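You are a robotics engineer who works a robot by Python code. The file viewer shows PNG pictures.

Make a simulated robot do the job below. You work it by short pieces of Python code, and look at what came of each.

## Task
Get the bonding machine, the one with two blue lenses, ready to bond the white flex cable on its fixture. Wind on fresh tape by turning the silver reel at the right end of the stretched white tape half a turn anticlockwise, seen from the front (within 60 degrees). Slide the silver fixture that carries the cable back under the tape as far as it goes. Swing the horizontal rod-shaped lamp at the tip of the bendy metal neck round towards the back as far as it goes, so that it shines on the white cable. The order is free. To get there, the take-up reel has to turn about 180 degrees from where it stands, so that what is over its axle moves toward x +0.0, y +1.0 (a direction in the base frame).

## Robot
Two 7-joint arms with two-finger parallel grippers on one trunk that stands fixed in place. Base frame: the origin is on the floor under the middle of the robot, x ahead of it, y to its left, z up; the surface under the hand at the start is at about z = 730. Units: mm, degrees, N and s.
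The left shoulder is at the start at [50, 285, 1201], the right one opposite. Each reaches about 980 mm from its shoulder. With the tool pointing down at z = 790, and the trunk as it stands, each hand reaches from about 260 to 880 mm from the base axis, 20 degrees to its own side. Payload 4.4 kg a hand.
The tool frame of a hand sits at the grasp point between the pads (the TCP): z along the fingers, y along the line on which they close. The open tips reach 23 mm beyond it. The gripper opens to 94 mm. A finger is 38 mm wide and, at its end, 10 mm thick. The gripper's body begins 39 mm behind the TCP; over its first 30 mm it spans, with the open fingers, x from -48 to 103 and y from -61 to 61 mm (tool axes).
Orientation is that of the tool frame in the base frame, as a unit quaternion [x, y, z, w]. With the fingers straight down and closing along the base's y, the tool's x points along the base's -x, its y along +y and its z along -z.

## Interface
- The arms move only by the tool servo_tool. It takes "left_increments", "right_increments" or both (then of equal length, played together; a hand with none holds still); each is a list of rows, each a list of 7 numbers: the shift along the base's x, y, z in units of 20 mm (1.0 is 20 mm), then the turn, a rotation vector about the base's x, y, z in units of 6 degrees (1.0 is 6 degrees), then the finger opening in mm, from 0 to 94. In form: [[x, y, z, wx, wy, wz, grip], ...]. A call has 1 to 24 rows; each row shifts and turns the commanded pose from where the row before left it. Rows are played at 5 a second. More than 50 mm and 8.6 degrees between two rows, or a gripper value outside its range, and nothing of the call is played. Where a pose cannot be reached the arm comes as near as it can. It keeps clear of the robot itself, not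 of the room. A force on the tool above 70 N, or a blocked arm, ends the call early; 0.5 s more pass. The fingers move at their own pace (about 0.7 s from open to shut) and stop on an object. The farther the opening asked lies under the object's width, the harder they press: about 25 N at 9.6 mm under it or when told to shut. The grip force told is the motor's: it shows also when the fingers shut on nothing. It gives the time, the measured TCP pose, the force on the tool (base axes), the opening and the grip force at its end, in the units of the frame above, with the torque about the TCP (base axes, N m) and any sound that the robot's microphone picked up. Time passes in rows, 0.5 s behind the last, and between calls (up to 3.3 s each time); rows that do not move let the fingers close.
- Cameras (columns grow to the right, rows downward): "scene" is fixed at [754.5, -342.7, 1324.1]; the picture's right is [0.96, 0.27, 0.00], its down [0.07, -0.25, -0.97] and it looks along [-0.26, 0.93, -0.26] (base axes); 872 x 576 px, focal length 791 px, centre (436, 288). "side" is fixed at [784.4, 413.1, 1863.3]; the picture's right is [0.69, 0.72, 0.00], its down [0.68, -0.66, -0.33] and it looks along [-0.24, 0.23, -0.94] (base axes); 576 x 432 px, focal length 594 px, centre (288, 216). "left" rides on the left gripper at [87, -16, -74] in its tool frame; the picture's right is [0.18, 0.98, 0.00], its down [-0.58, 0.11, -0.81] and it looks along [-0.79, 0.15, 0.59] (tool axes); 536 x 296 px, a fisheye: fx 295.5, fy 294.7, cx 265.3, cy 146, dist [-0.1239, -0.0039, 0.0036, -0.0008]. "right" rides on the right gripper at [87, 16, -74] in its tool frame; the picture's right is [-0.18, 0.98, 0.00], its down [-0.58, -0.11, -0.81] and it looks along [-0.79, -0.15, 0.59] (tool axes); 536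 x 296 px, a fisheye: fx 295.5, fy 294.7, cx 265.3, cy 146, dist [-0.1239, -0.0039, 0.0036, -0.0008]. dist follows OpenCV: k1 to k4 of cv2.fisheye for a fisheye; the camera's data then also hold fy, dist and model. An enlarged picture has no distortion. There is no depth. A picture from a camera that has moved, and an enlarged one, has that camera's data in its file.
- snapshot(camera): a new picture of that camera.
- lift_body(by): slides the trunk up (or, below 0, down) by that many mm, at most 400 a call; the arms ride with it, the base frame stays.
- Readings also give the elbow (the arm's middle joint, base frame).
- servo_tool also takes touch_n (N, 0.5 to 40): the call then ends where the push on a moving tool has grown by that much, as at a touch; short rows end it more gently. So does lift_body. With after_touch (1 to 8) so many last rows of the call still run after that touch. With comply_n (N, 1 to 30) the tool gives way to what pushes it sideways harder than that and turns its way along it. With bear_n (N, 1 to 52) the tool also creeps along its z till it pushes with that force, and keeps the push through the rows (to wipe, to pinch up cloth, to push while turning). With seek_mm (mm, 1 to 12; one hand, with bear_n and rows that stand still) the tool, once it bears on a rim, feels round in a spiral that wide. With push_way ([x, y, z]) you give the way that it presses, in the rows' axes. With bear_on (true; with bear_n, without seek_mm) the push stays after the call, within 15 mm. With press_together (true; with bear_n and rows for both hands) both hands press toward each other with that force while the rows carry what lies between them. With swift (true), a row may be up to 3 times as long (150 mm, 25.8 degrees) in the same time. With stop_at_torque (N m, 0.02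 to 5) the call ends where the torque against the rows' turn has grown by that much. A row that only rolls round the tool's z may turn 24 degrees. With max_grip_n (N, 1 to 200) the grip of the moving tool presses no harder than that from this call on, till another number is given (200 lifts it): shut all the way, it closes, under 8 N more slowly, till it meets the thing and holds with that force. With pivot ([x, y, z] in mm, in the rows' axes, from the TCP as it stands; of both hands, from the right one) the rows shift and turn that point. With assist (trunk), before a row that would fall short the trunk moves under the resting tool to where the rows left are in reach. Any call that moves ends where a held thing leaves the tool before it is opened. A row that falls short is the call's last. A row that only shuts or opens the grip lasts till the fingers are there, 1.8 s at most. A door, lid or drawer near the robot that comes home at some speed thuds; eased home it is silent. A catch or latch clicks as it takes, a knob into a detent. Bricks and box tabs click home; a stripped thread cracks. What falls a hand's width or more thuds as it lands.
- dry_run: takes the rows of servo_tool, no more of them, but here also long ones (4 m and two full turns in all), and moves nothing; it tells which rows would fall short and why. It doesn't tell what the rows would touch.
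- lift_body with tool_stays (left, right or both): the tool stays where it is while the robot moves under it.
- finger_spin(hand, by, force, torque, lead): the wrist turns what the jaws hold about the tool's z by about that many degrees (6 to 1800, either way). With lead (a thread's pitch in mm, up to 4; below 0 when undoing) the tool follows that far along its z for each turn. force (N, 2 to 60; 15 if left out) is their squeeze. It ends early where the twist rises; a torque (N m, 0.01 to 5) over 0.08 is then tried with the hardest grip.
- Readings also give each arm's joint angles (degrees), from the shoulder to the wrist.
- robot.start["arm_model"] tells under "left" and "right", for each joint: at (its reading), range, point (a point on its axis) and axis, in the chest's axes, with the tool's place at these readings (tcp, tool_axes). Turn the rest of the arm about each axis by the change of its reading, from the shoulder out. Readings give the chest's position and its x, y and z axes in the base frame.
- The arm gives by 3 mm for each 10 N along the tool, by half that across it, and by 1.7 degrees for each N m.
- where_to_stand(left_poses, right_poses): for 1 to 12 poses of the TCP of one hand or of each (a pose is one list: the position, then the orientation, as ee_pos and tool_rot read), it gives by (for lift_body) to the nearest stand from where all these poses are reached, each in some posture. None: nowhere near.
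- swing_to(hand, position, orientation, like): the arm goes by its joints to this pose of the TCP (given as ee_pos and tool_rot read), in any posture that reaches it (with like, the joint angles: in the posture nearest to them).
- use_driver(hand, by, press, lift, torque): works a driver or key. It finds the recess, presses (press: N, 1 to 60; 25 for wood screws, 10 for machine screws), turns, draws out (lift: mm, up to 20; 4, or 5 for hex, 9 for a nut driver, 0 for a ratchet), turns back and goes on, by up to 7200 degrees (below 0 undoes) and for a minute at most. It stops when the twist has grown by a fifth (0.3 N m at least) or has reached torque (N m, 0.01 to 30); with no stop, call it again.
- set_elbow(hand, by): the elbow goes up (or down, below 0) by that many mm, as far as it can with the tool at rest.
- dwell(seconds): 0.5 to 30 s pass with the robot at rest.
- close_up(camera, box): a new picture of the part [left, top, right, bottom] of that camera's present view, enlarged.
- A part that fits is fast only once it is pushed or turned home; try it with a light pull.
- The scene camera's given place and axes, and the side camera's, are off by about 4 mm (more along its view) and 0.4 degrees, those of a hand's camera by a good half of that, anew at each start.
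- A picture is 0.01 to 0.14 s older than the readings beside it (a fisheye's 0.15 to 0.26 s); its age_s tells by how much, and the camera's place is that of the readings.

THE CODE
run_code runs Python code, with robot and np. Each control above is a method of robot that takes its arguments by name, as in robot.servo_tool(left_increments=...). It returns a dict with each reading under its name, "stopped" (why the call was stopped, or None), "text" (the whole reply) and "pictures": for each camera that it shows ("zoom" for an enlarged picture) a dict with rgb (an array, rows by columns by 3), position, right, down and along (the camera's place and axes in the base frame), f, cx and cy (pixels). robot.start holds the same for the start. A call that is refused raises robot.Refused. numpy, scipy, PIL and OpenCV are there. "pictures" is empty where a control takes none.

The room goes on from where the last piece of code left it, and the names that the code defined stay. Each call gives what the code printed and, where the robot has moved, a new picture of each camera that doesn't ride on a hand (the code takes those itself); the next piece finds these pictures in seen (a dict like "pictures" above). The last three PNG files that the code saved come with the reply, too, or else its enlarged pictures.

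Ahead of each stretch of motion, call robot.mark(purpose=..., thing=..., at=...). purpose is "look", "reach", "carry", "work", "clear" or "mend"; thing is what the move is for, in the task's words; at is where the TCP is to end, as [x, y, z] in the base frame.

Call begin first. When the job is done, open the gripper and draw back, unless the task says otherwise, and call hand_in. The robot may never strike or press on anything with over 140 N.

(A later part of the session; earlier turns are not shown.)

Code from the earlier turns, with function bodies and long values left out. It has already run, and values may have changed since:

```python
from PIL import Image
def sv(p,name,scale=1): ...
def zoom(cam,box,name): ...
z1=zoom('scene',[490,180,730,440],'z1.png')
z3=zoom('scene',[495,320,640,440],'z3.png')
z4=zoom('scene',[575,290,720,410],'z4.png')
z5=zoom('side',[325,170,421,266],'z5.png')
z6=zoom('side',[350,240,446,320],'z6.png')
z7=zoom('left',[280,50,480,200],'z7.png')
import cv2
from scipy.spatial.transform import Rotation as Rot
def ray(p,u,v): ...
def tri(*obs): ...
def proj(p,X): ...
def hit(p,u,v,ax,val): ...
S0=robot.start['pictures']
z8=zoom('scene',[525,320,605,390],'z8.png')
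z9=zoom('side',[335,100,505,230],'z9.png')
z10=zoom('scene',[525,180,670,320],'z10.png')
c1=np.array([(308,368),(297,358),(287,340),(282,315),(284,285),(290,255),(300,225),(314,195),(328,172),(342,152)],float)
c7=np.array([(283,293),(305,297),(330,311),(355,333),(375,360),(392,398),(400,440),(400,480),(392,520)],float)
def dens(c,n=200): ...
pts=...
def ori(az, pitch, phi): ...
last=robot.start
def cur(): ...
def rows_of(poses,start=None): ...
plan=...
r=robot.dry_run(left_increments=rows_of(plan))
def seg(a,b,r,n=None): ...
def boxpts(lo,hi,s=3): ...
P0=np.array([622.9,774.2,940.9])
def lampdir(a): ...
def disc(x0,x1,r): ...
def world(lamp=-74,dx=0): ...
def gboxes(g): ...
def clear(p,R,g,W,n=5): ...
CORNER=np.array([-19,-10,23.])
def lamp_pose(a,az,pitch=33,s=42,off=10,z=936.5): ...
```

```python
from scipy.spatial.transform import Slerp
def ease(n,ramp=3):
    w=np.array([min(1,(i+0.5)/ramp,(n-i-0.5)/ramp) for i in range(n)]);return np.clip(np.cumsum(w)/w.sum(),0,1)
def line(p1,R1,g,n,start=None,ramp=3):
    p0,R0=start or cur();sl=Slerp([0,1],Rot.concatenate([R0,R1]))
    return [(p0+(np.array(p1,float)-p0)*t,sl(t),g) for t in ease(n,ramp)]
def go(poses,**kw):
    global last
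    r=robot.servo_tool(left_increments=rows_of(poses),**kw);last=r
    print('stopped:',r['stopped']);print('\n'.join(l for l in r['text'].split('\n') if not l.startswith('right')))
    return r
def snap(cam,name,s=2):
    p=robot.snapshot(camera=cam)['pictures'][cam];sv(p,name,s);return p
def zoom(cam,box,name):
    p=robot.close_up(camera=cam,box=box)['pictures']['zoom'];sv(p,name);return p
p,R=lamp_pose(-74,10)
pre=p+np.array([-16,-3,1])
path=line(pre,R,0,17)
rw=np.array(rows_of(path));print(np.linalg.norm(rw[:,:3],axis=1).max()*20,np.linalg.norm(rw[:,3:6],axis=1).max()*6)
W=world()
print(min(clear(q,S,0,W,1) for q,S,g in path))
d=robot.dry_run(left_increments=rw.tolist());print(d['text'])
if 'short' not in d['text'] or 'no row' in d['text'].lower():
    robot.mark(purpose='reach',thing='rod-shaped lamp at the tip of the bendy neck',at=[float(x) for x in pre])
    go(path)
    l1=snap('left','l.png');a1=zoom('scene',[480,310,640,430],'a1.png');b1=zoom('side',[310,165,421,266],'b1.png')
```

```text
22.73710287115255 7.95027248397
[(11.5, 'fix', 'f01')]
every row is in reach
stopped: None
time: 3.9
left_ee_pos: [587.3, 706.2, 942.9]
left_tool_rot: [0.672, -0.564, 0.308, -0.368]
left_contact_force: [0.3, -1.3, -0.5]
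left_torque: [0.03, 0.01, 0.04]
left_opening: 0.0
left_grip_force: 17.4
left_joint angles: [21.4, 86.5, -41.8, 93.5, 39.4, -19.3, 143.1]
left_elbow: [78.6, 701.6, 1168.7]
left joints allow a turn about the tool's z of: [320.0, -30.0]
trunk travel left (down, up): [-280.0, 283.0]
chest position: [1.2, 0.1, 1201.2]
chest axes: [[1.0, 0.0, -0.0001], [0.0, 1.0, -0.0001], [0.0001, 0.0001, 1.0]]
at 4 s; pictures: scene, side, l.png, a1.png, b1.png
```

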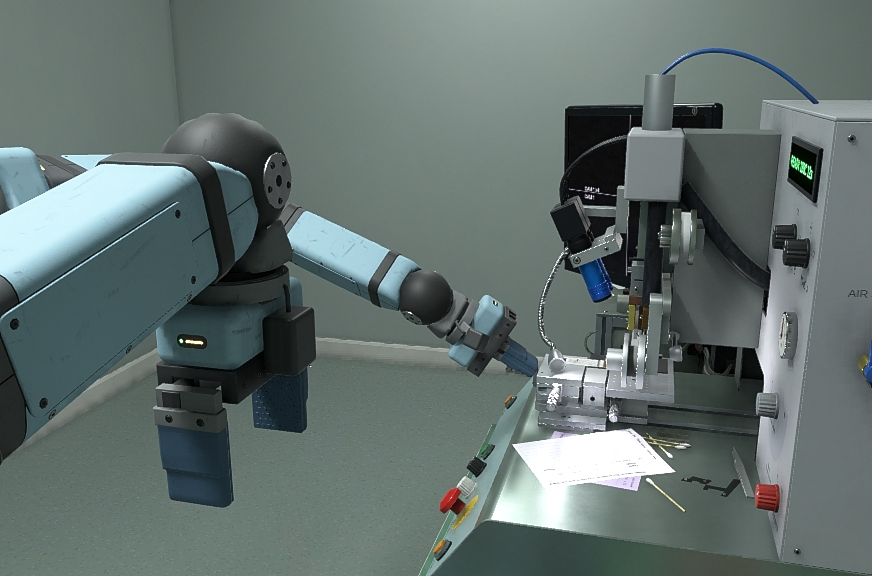

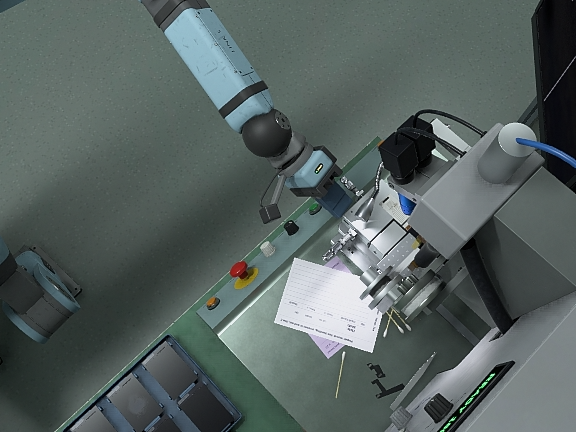

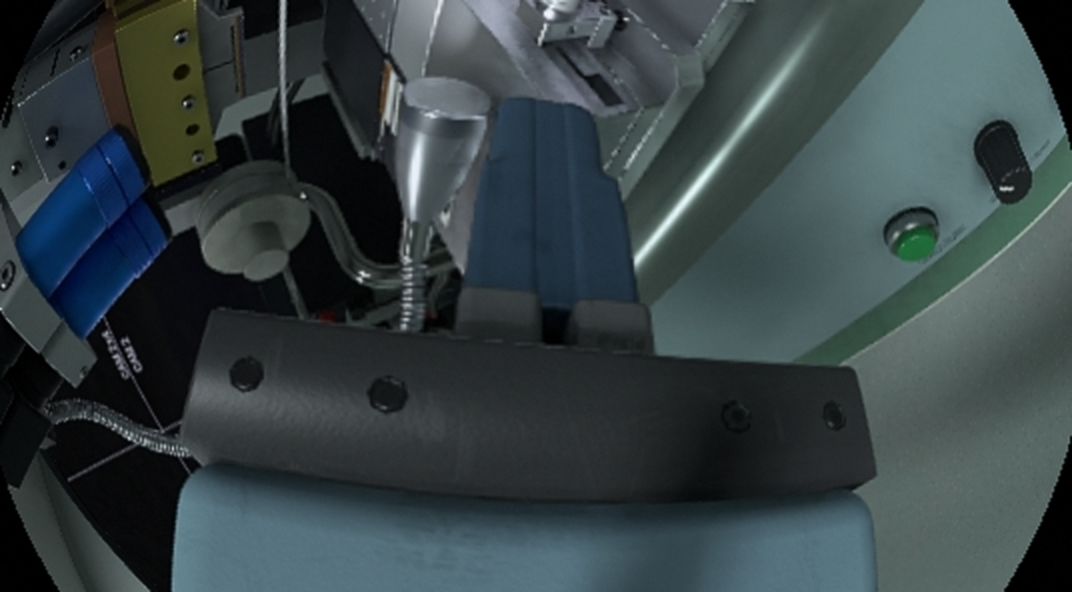

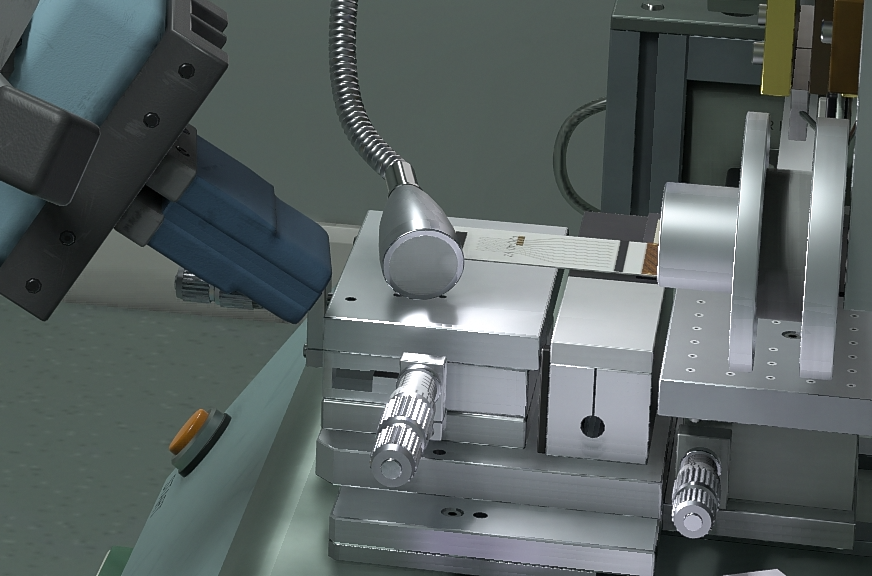

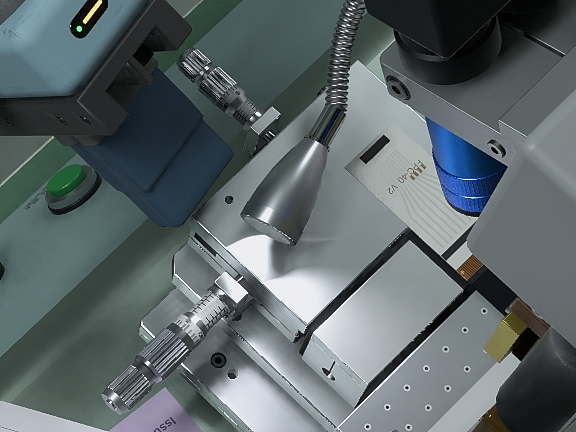

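```python
import itertools
def overlay(pic,name,g=0,pts=(),s=2,keys=('f01','f0-1','body')):
    p,R=cur();im=cv2.resize(pic['rgb'].copy(),None,fx=s,fy=s,interpolation=cv2.INTER_CUBIC)
    for k in keys:
        lo,hi=gboxes(g)[k];C=list(itertools.product(*zip(lo,hi)))
        for a,b in itertools.combinations(C,2):
            if sum(x!=y for x,y in zip(a,b))==1:
                u=(proj(pic,p+R.apply(a))*s).round().astype(int);v=(proj(pic,p+R.apply(b))*s).round().astype(int)
                cv2.line(im,tuple(map(int,u)),tuple(map(int,v)),(255,255,0),1)
    for X in pts: cv2.circle(im,tuple(int(round(x)) for x in proj(pic,X)*s),3,(255,0,0),-1)
    Image.fromarray(im).save(name)
c1=zoom('left',[180,0,360,150],'c1.png')
PT=[(637.7,723.1,929),P0,(611.4,709.1,914.4),(627.7,759,939.2)]
overlay(a1,'a1.png',pts=PT,s=1.5);overlay(b1,'b1.png',pts=PT);overlay(c1,'c1.png',pts=PT,keys=('f01','f0-1'))
```

```text
at 4 s; pictures: a1.png, b1.png, c1.png
```

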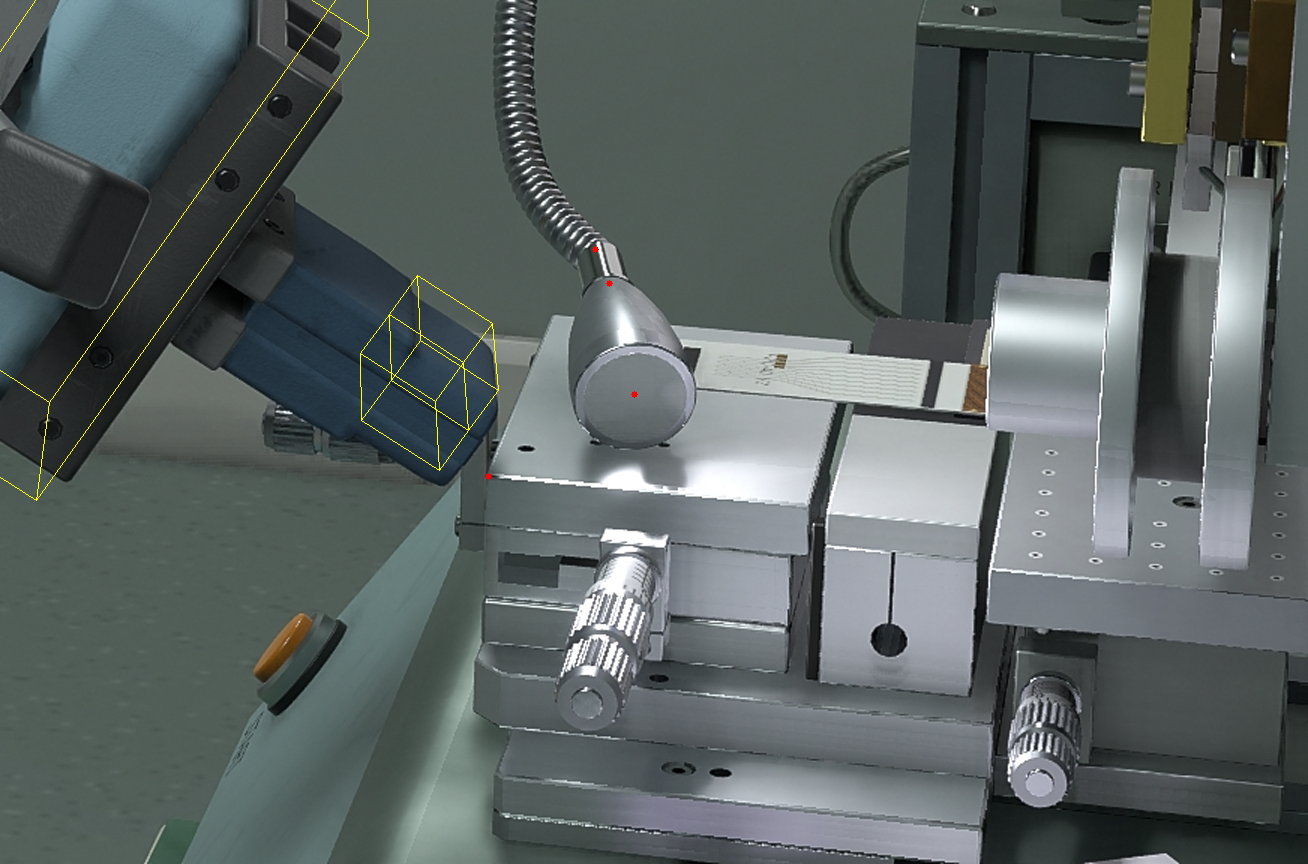

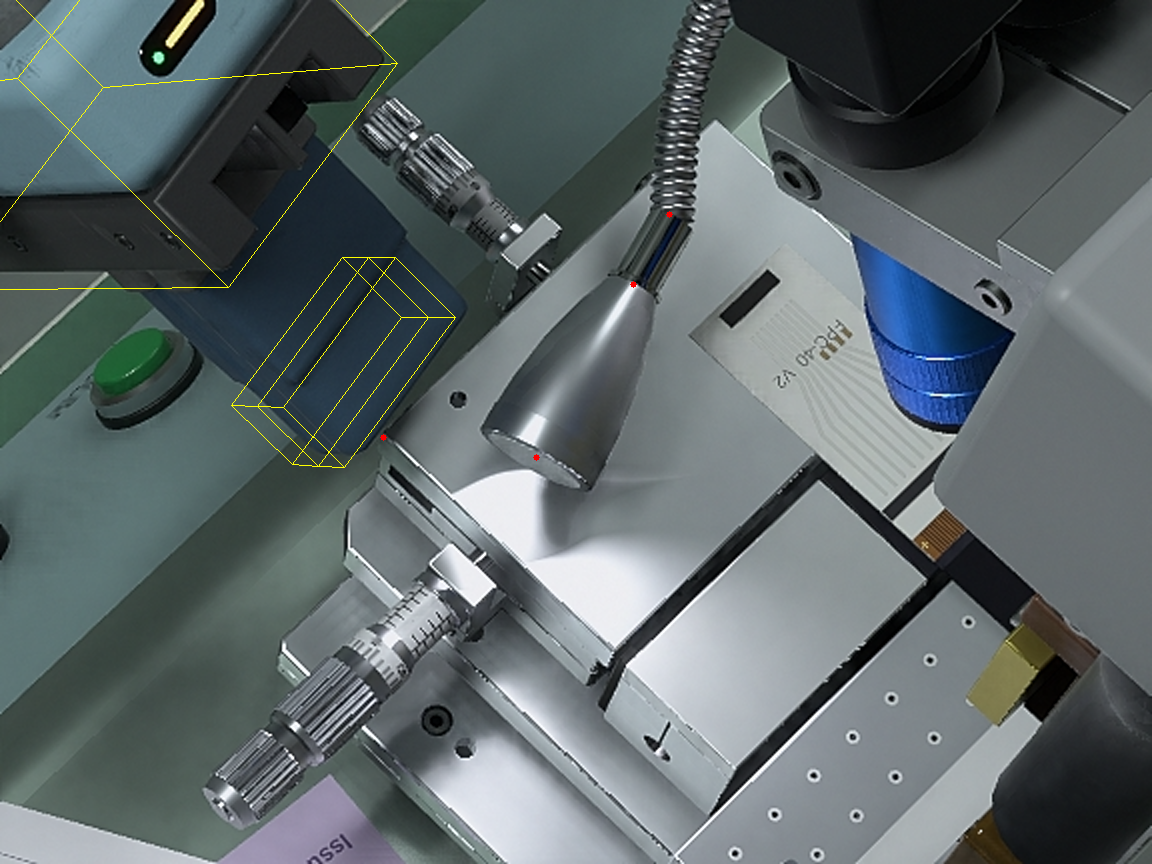

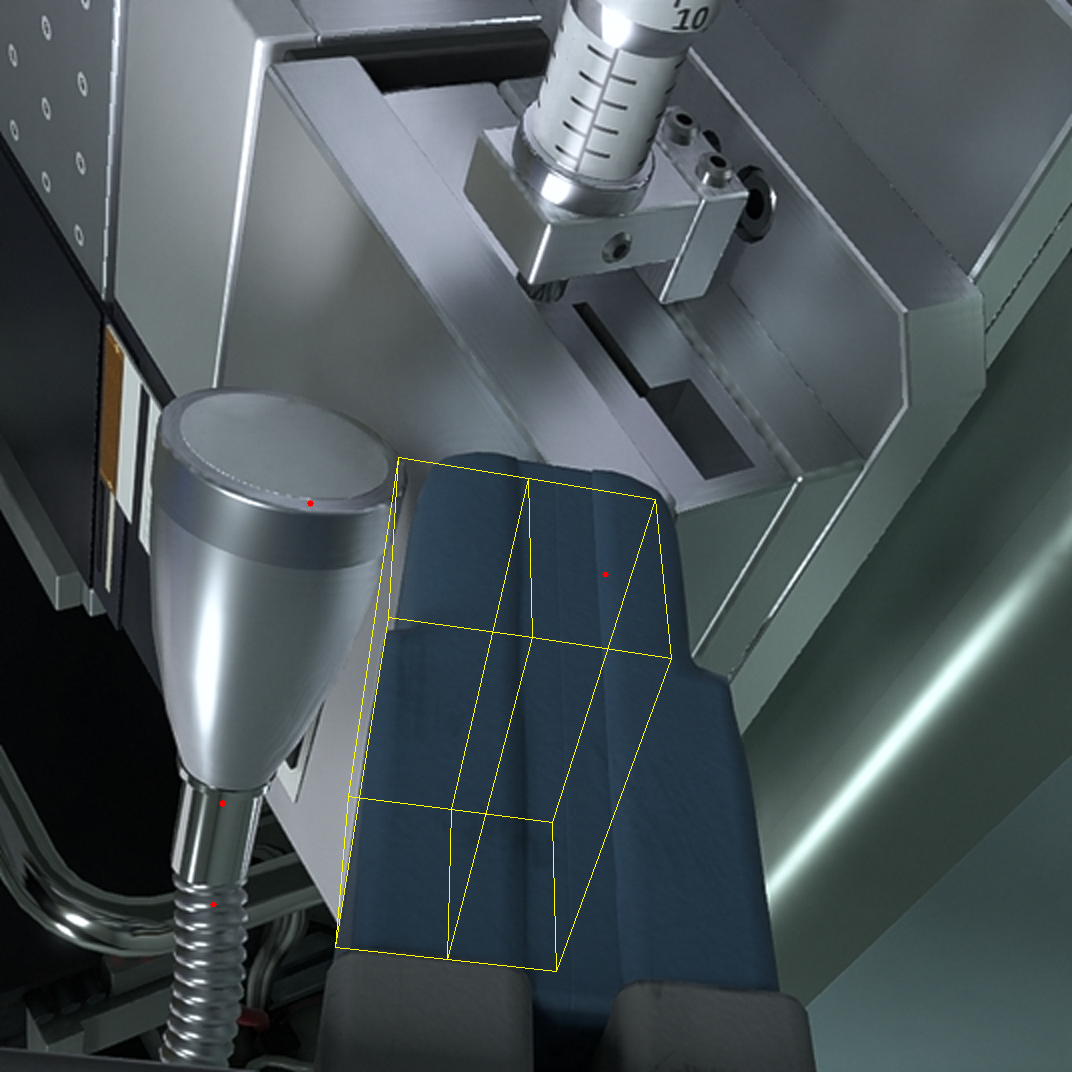

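```python
obs=[((637.7,723.1,929),c1,277/2,446/2),((673.4,709.2,915),c1,268/2,68/2),((653,688.4,866.3),c1,757/2,206/2),((627.7,759,939.2),c1,222/2,780/2),
((709.1,651.1,970),z7,73,365),((557.7,762.9,899.8),z7,268,200),((640.7,636.6,899.9),z7,75,254)]
A=np.zeros((3,3));b=np.zeros(3)
for X,pic,u,v in obs:
    o,d=ray(pic,u,v);M=np.eye(3)-np.outer(d,d);e=M@(o-np.array(X));A+=M;b+=e;print(e)
print('delta',np.linalg.solve(A,b))
p,R=cur()
# gripper screws seen by both fixed cameras, in the tool frame
for a_,b_ in [((279,106),(171,238)),((227,180),(124,241)),((100,356),(18,244))]:
    X,e=tri((a1,a_[0]/1.5,a_[1]/1.5),(b1,b_[0]/2,b_[1]/2));print(R.inv().apply(X-p),e)
for a_ in [(279,106),(227,180),(100,356),(50,428)]:
    o,d=ray(a1,a_[0]/1.5,a_[1]/1.5);o=R.inv().apply(o-p);d=R.inv().apply(d);print('scene',o+d*(22-o[0])/d[0])
for a_ in [(246,373),(388,394),(736,416),(834,415)]:
    o,d=ray(l1,a_[0]/2,a_[1]/2);o=R.inv().apply(o-p);d=R.inv().apply(d);print('hand',o+d*(22-o[0])/d[0])
```

```text
[ 4.96 -3.26  1.77]
[ 3.71 -3.61  1.76]
[-5.95 15.38  6.79]
[ 2.11 -1.48 -0.8 ]
[ 1.12 -4.47 -1.23]
[ 1.71 -2.81 -1.28]
[ 1.33 -3.8  -0.5 ]
delta [ 0.97 -0.9   1.24]
[ 19.46 -33.91 -43.92] [0.1, 0.1]
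[ 19.88 -16.1  -43.87] [0.1, 0.1]
[ 19.96  27.47 -43.98] [0.0, 0.0]
scene [ 22.   -34.63 -44.22]
scene [ 22.   -16.74 -44.1 ]
scene [ 22.    26.81 -44.36]
scene [ 22.    44.68 -44.15]
hand [ 22.   -38.64 -42.83]
hand [ 22.   -19.86 -42.86]
hand [ 22.    25.97 -42.7 ]
hand [ 22.    44.99 -42.66]
at 4 s; pictures: none, as the robot has not moved
```

```python
DL=np.array([2.5,-3.5,4.3])
def lp(a):
    p,R=lamp_pose(a,np.interp(a,[-74,0],[10,30]),z=936);return p+DL,R
path=line(*lp(-78),0,3,ramp=1)+[(*lp(a),0) for a in np.linspace(-72,-30,8)]
print(min(clear(q-DL,S,0,{k:v for k,v in W.items() if k!='lamp'},1) for q,S,g in path))
d=robot.dry_run(left_increments=rows_of(path+[(*lp(a),0) for a in (-15,0,15)]));print(d['text'])
robot.mark(purpose='work',thing='rod-shaped lamp at the tip of the bendy neck',at=[float(x) for x in lp(5)[0]])
go(path,touch_n=12)
l1=snap('left','l.png');a2=zoom('scene',[480,310,640,430],'a1.png');b2=zoom('side',[310,165,421,266],'b1.png')
```

```text
[(4.4, 'fix', 'f01')]
every row is in reach
stopped: None
time: 6.6
left_ee_pos: [641.3, 714.2, 944.8]
left_tool_rot: [0.73, -0.492, 0.265, -0.393]
left_contact_force: [0.0, -1.2, -0.1]
left_torque: [0.02, 0.02, 0.03]
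left_opening: 0.0
left_grip_force: 17.5
left_joint angles: [28.1, 74.9, -37.5, 87.1, 34.2, -35.8, 143.5]
left_elbow: [120.5, 689.8, 1100.7]
left joints allow a turn about the tool's z of: [340.0, -220.0]
trunk travel left (down, up): [-280.0, 283.0]
chest position: [1.1, -0.1, 1201.2]
chest axes: [[1.0, 0.0, 0.0], [0.0, 1.0, 0.0002], [0.0, -0.0002, 1.0]]
at 7 s; pictures: scene, side, l.png, a1.png, b1.png
```

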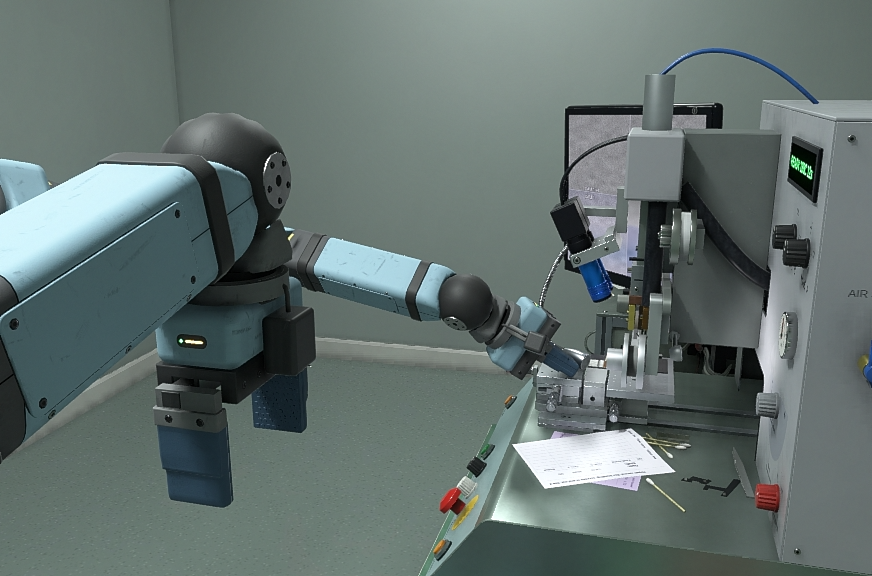

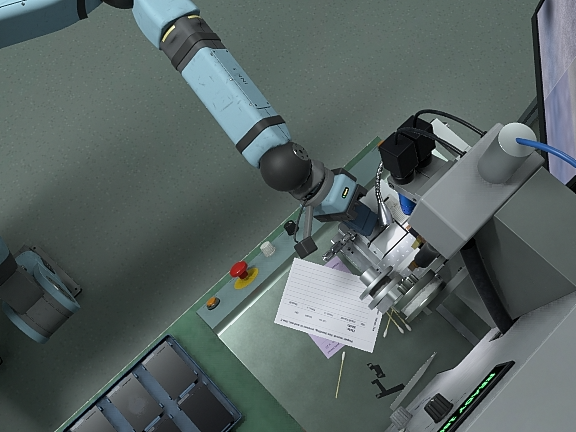

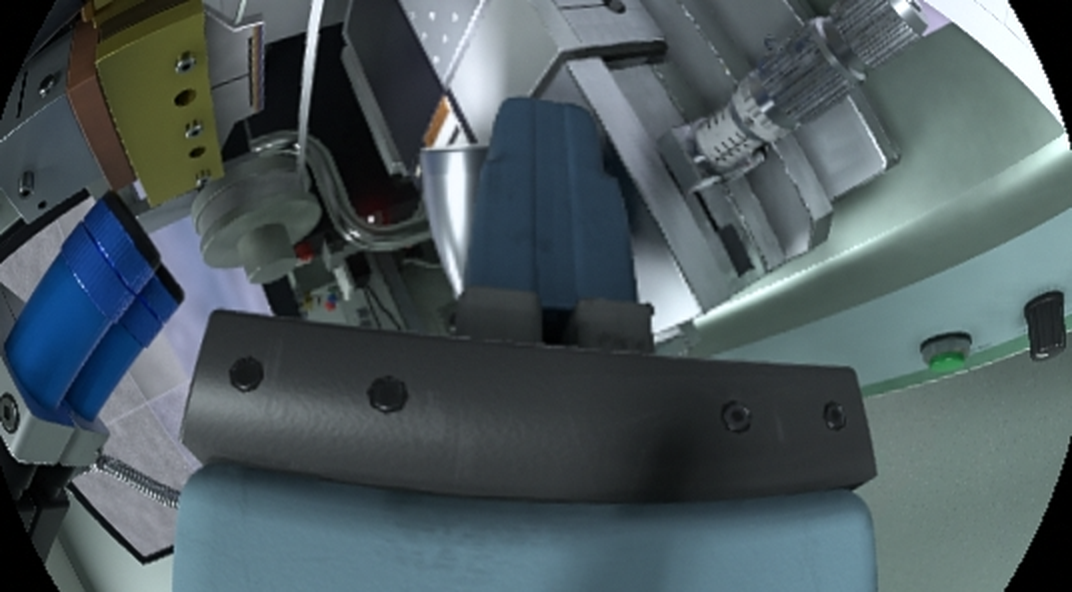

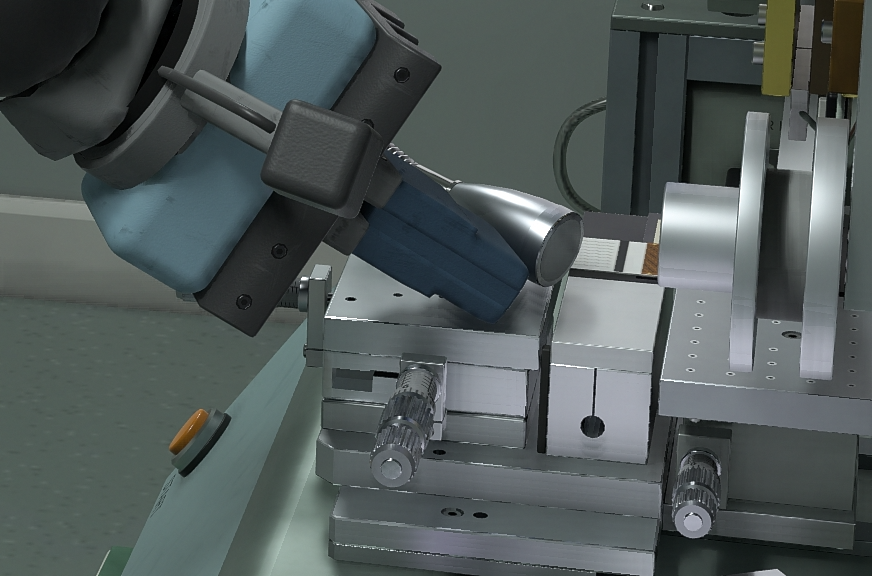

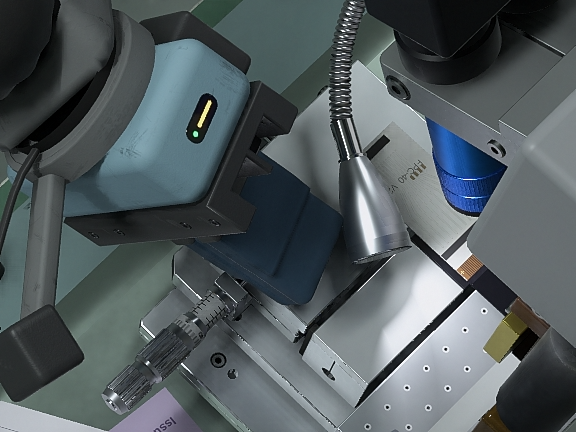

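```python
F1,e=tri((a2,561,249),(b2,382,256));C1,e2=tri((a2,454,192),(b2,351,158));print(F1,e,C1,e2)
F0=np.array([637.7,723.1,929]);C0=np.array([627.7,759,939.2])
az=lambda v:np.degrees(np.arctan2(v[1],v[0]))
print(az(F0-C0),az(F1-C1))
t=np.linalg.solve(np.c_[(C0-F0)[:2],-(C1-F1)[:2]],(F1-F0)[:2]);print(t,F0+t[0]*(C0-F0))
```

```text
[676.07 746.93 928.63] [0.1, 0.1] [641.56 764.59 937.46] [0.2, 0.2]
-74.43474007358311 -27.103657050202056
[1.41 1.52] [623.58 773.79 943.4 ]
at 7 s; pictures: none, as the robot has not moved
```

```python
def lp(a):
    p,R=lamp_pose(a,np.interp(a,[-74,0,25],[10,30,35]),z=936);return p+DL,R
As=list(np.arange(-26,-9,4))+list(np.arange(-7.5,24,2.5))
path=[(*lp(a),0) for a in As]
print(len(path),clear(path[-1][0]-DL,path[-1][1],0,world(25),6))
go(path,touch_n=4)
l1=snap('left','l.png');a3=zoom('scene',[480,310,640,430],'a1.png');b3=zoom('side',[310,165,421,266],'b1.png')
print(min((np.linalg.norm(lp(a)[0]-cur()[0]),a) for a in np.arange(-30,25,.5)))
```

```text
18 [(1.8, 'fix', 'body'), (1.8, 'lamp', 'f0-1'), (12.9, 'neck', 'f21'), (14.4, 'sbr', 'body'), (18.3, 'hub', 'cam'), (18.9, 'bracket', 'body')]
stopped: stopped in row 13 (left hand): the force on the tool changed by as much as was asked; the commanded pose now lies on the row's line, as far along as the tool got
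time: 9.8
left_ee_pos: [655.5, 734.5, 943.9]
left_tool_rot: [0.765, -0.432, 0.236, -0.415]
left_contact_force: [-0.2, -0.7, -0.1]
left_torque: [-0.01, -0.01, -0.05]
left_opening: 0.0
left_grip_force: 17.3
left_joint angles: [30.2, 70.0, -35.2, 82.8, 27.7, -42.9, 148.1]
left_elbow: [142.3, 675.4, 1078.0]
left joints allow a turn about the tool's z of: [360.0, -220.0]
trunk travel left (down, up): [-280.0, 283.0]
chest position: [1.2, -0.2, 1201.2]
chest axes: [[1.0, 0.0, -0.0001], [0.0, 1.0, 0.0002], [0.0001, -0.0002, 1.0]]
stopped in row 13 (left hand): the force on the tool changed by as much as was asked; the commanded pose now lies on the row's line, as far along as the tool got
(np.float64(1.0346346454263744), np.float64(3.5))
at 10 s; pictures: scene, side, l.png, a1.png, b1.png
```

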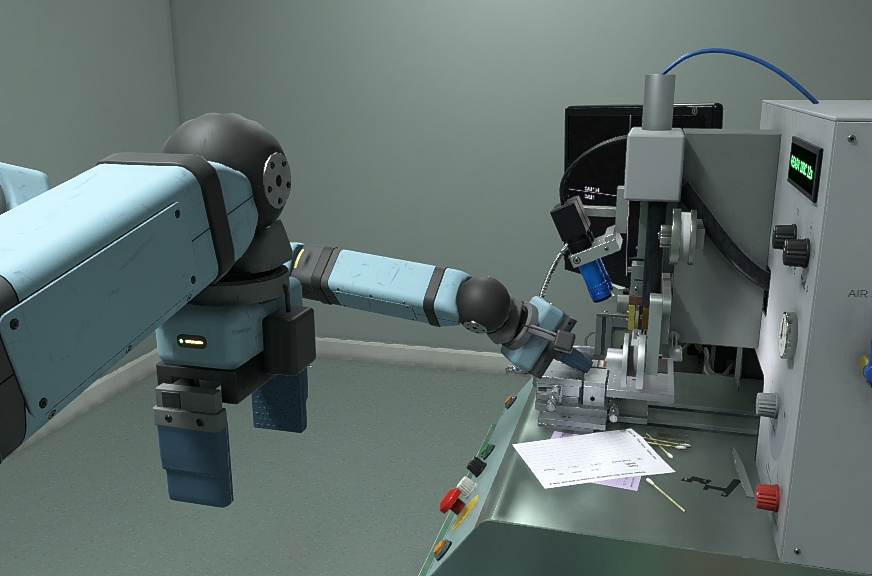

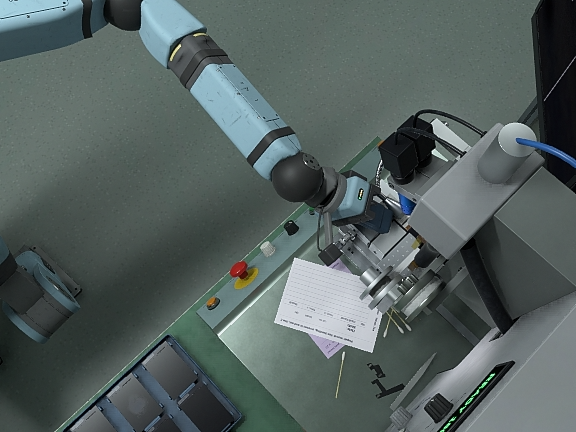

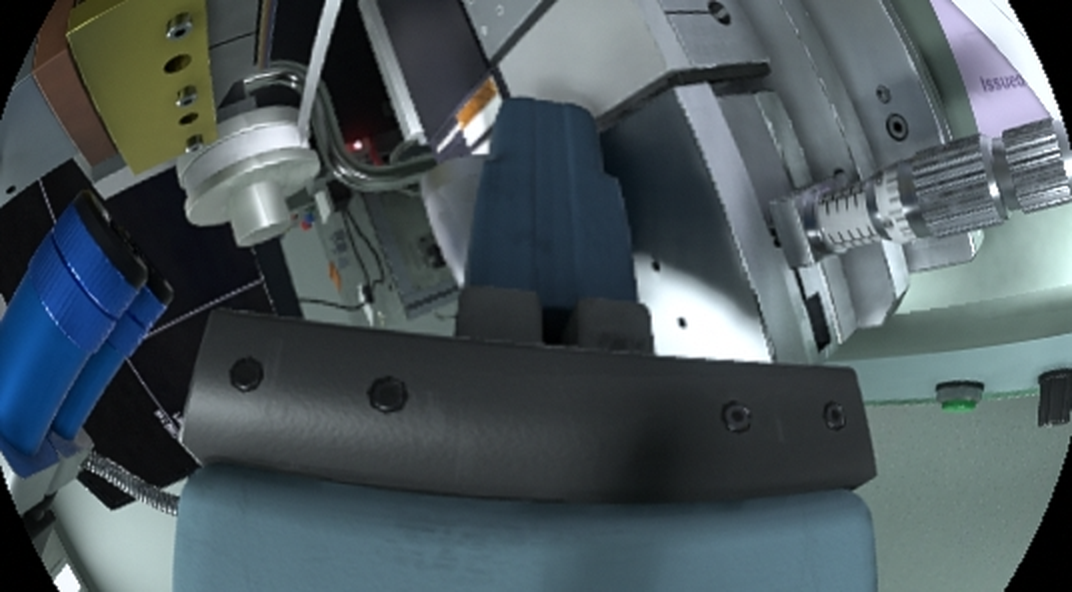

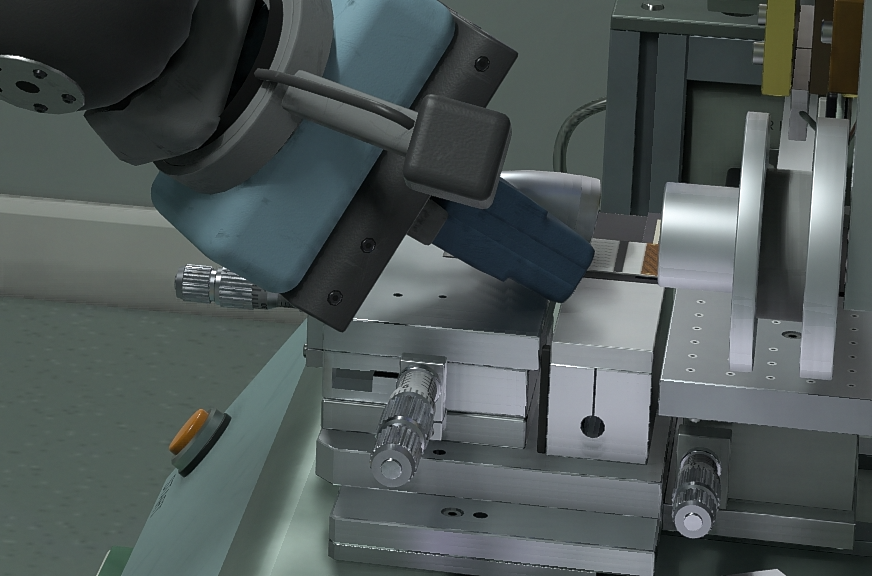

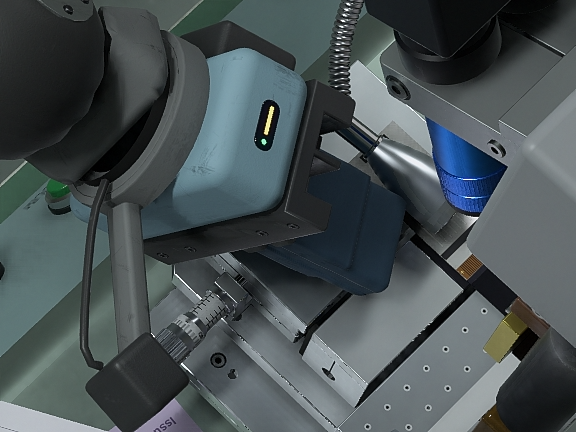

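```python
b4=zoom('side',[360,175,424,239],'b1.png')
a4=zoom('scene',[555,95,730,300],'a1.png')
c2=zoom('left',[160,10,320,160],'c1.png')
C2=hit(b3,372,147,2,938);F2=hit(b3,437,218,2,929)
print(C2,F2,az(F2-P0),az(C2-P0))
p,R=cur();print(clear(p-DL,R,0,world(5),6))
```

```text
[644.01 773.62 938.  ] [680.43 773.67 929.  ] -0.5257486434177993 -1.5694254890070916
[(0.9, 'lamp', 'f0-1'), (4.2, 'fix', 'f01'), (20.4, 'sbr', 'body'), (23.0, 'neck', 'f11'), (24.4, 'smic', 'body'), (27.4, 'bracket', 'body')]
at 10 s; pictures: b1.png, a1.png, c1.png
```

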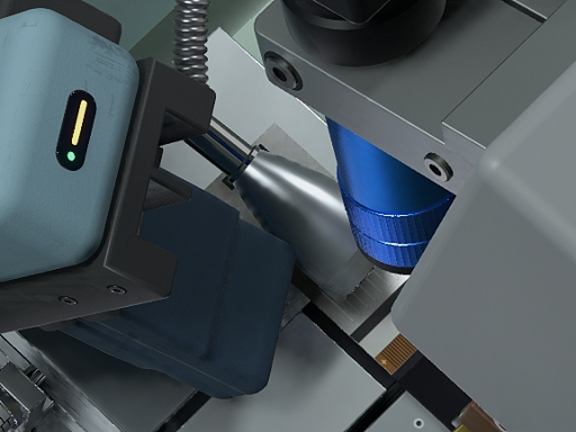

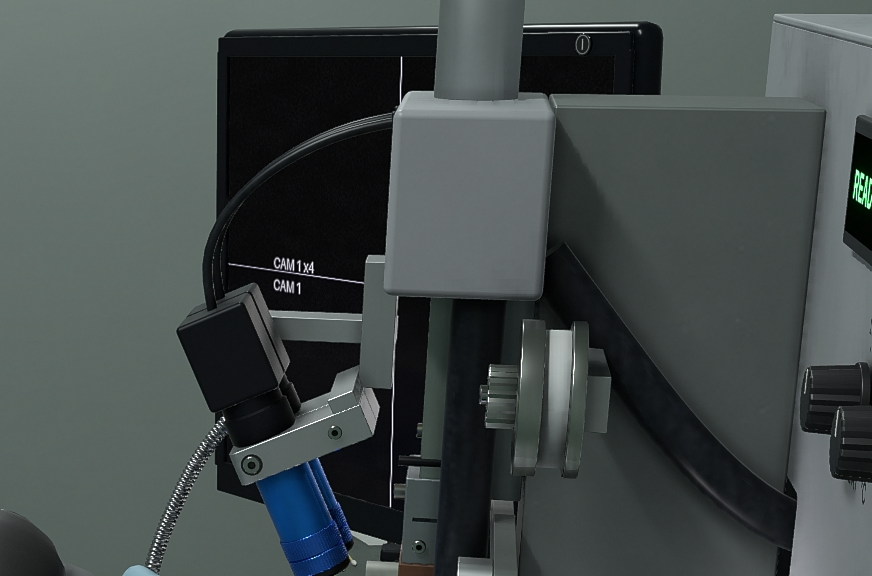

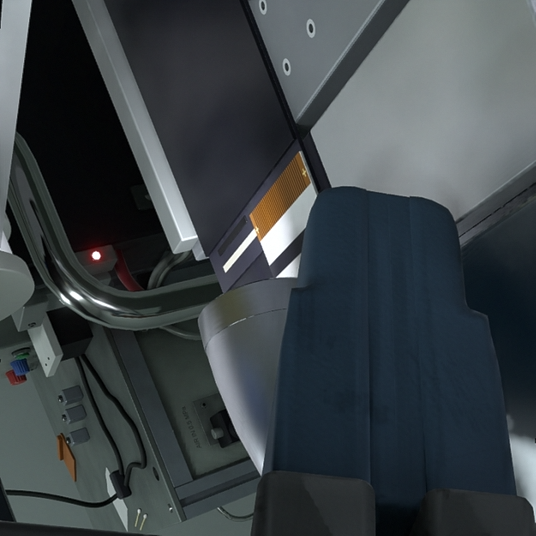

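```python
a5=zoom('scene',[575,290,720,410],'a1.png')
Image.fromarray(np.vstack([z4['rgb'],a5['rgb']])).save('a1.png')
s_now=robot.snapshot(camera='scene')['pictures']['scene']
df=cv2.GaussianBlur(s_now['rgb'].astype(float)-S0['scene']['rgb'].astype(float),(0,0),1)
Image.fromarray(np.clip(128+3*df,0,255).astype(np.uint8)[200:,420:]).resize((904,752)).save('b1.png')
c3=zoom('left',[130,0,290,100],'c1.png')
```

```text
at 10 s; pictures: a1.png, b1.png, c1.png
```

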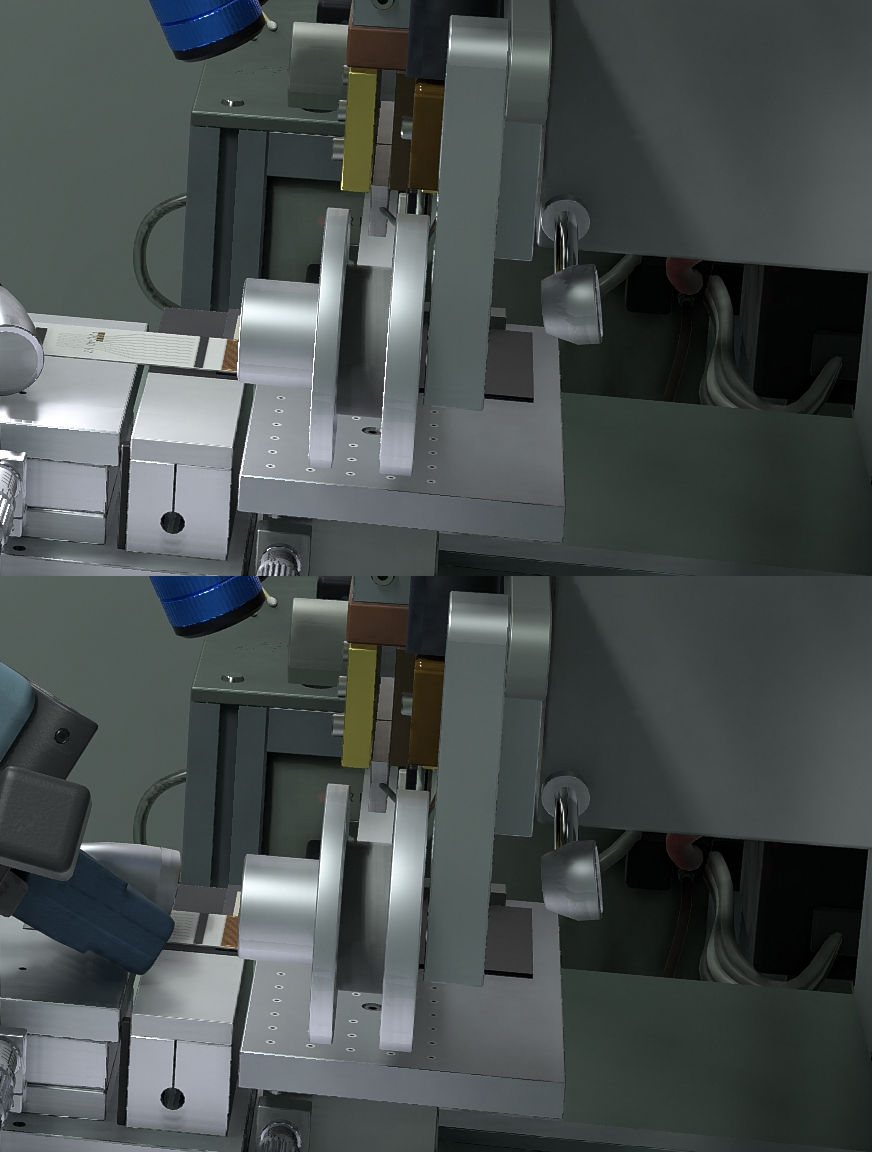

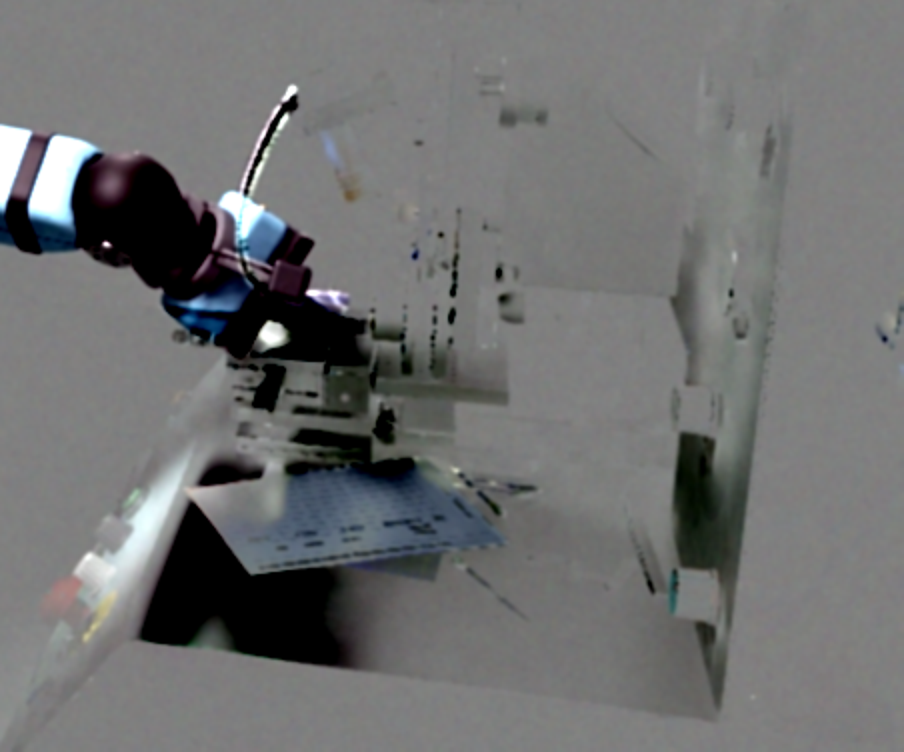

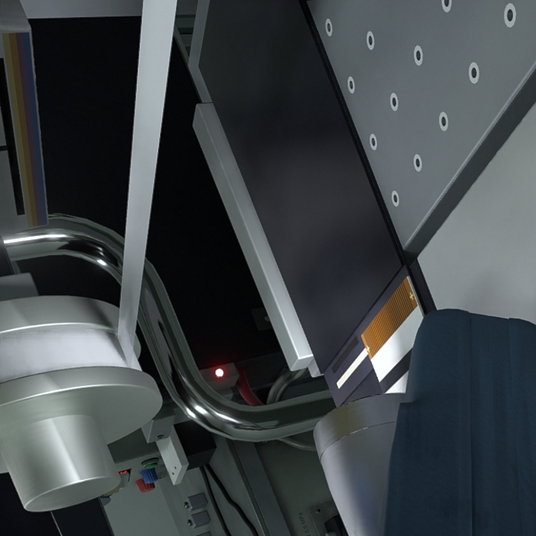

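```python
Image.fromarray(np.hstack([b['rgb'][:,250:] for b in (b1,b2,b3)])).resize((1467,648),Image.LANCZOS).save('b1.png')
Image.fromarray(np.vstack([a['rgb'][130:400,300:] for a in (a1,a2,a3)])).resize((858,1215),Image.LANCZOS).save('a1.png')
a6=zoom('scene',[525,180,670,320],'c1.png')
Image.fromarray(np.hstack([z10['rgb'][:,100:600],a6['rgb'][:,100:600]])).save('c1.png')
for X in [(690,780,916),(698,775,916),(690,750,915),(690,720,915),(720,750,913)]:
    print(X,[b['rgb'][int(proj(b,X)[1]),int(proj(b,X)[0])] for b in (b1,b2,b3)],[b['rgb'][int(proj(b,X)[1]),int(proj(b,X)[0])] for b in (a1,a2,a3)])
```

```text
(690, 780, 916) [array([183, 188, 186], dtype=uint8), array([191, 194, 194], dtype=uint8), array([93, 96, 95], dtype=uint8)] [array([202, 208, 204], dtype=uint8), array([195, 200, 196], dtype=uint8), array([112, 115, 114], dtype=uint8)]
(698, 775, 916) [array([175, 183, 180], dtype=uint8), array([227, 229, 233], dtype=uint8), array([157, 162, 159], dtype=uint8)] [array([199, 206, 203], dtype=uint8), array([197, 204, 202], dtype=uint8), array([180, 185, 183], dtype=uint8)]
(690, 750, 915) [array([141, 149, 150], dtype=uint8), array([180, 187, 191], dtype=uint8), array([ 94, 102, 103], dtype=uint8)] [array([177, 182, 184], dtype=uint8), array([176, 183, 185], dtype=uint8), array([129, 132, 135], dtype=uint8)]
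(690, 720, 915) [array([193, 200, 206], dtype=uint8), array([135, 142, 146], dtype=uint8), array([104, 113, 116], dtype=uint8)] [array([206, 211, 214], dtype=uint8), array([172, 177, 180], dtype=uint8), array([147, 153, 154], dtype=uint8)]
(720, 750, 913) [array([125, 132, 137], dtype=uint8), array([185, 192, 202], dtype=uint8), array([119, 127, 131], dtype=uint8)] [array([141, 147, 150], dtype=uint8), array([141, 147, 149], dtype=uint8), array([136, 142, 144], dtype=uint8)]
at 10 s; pictures: b1.png, a1.png, c1.png
```

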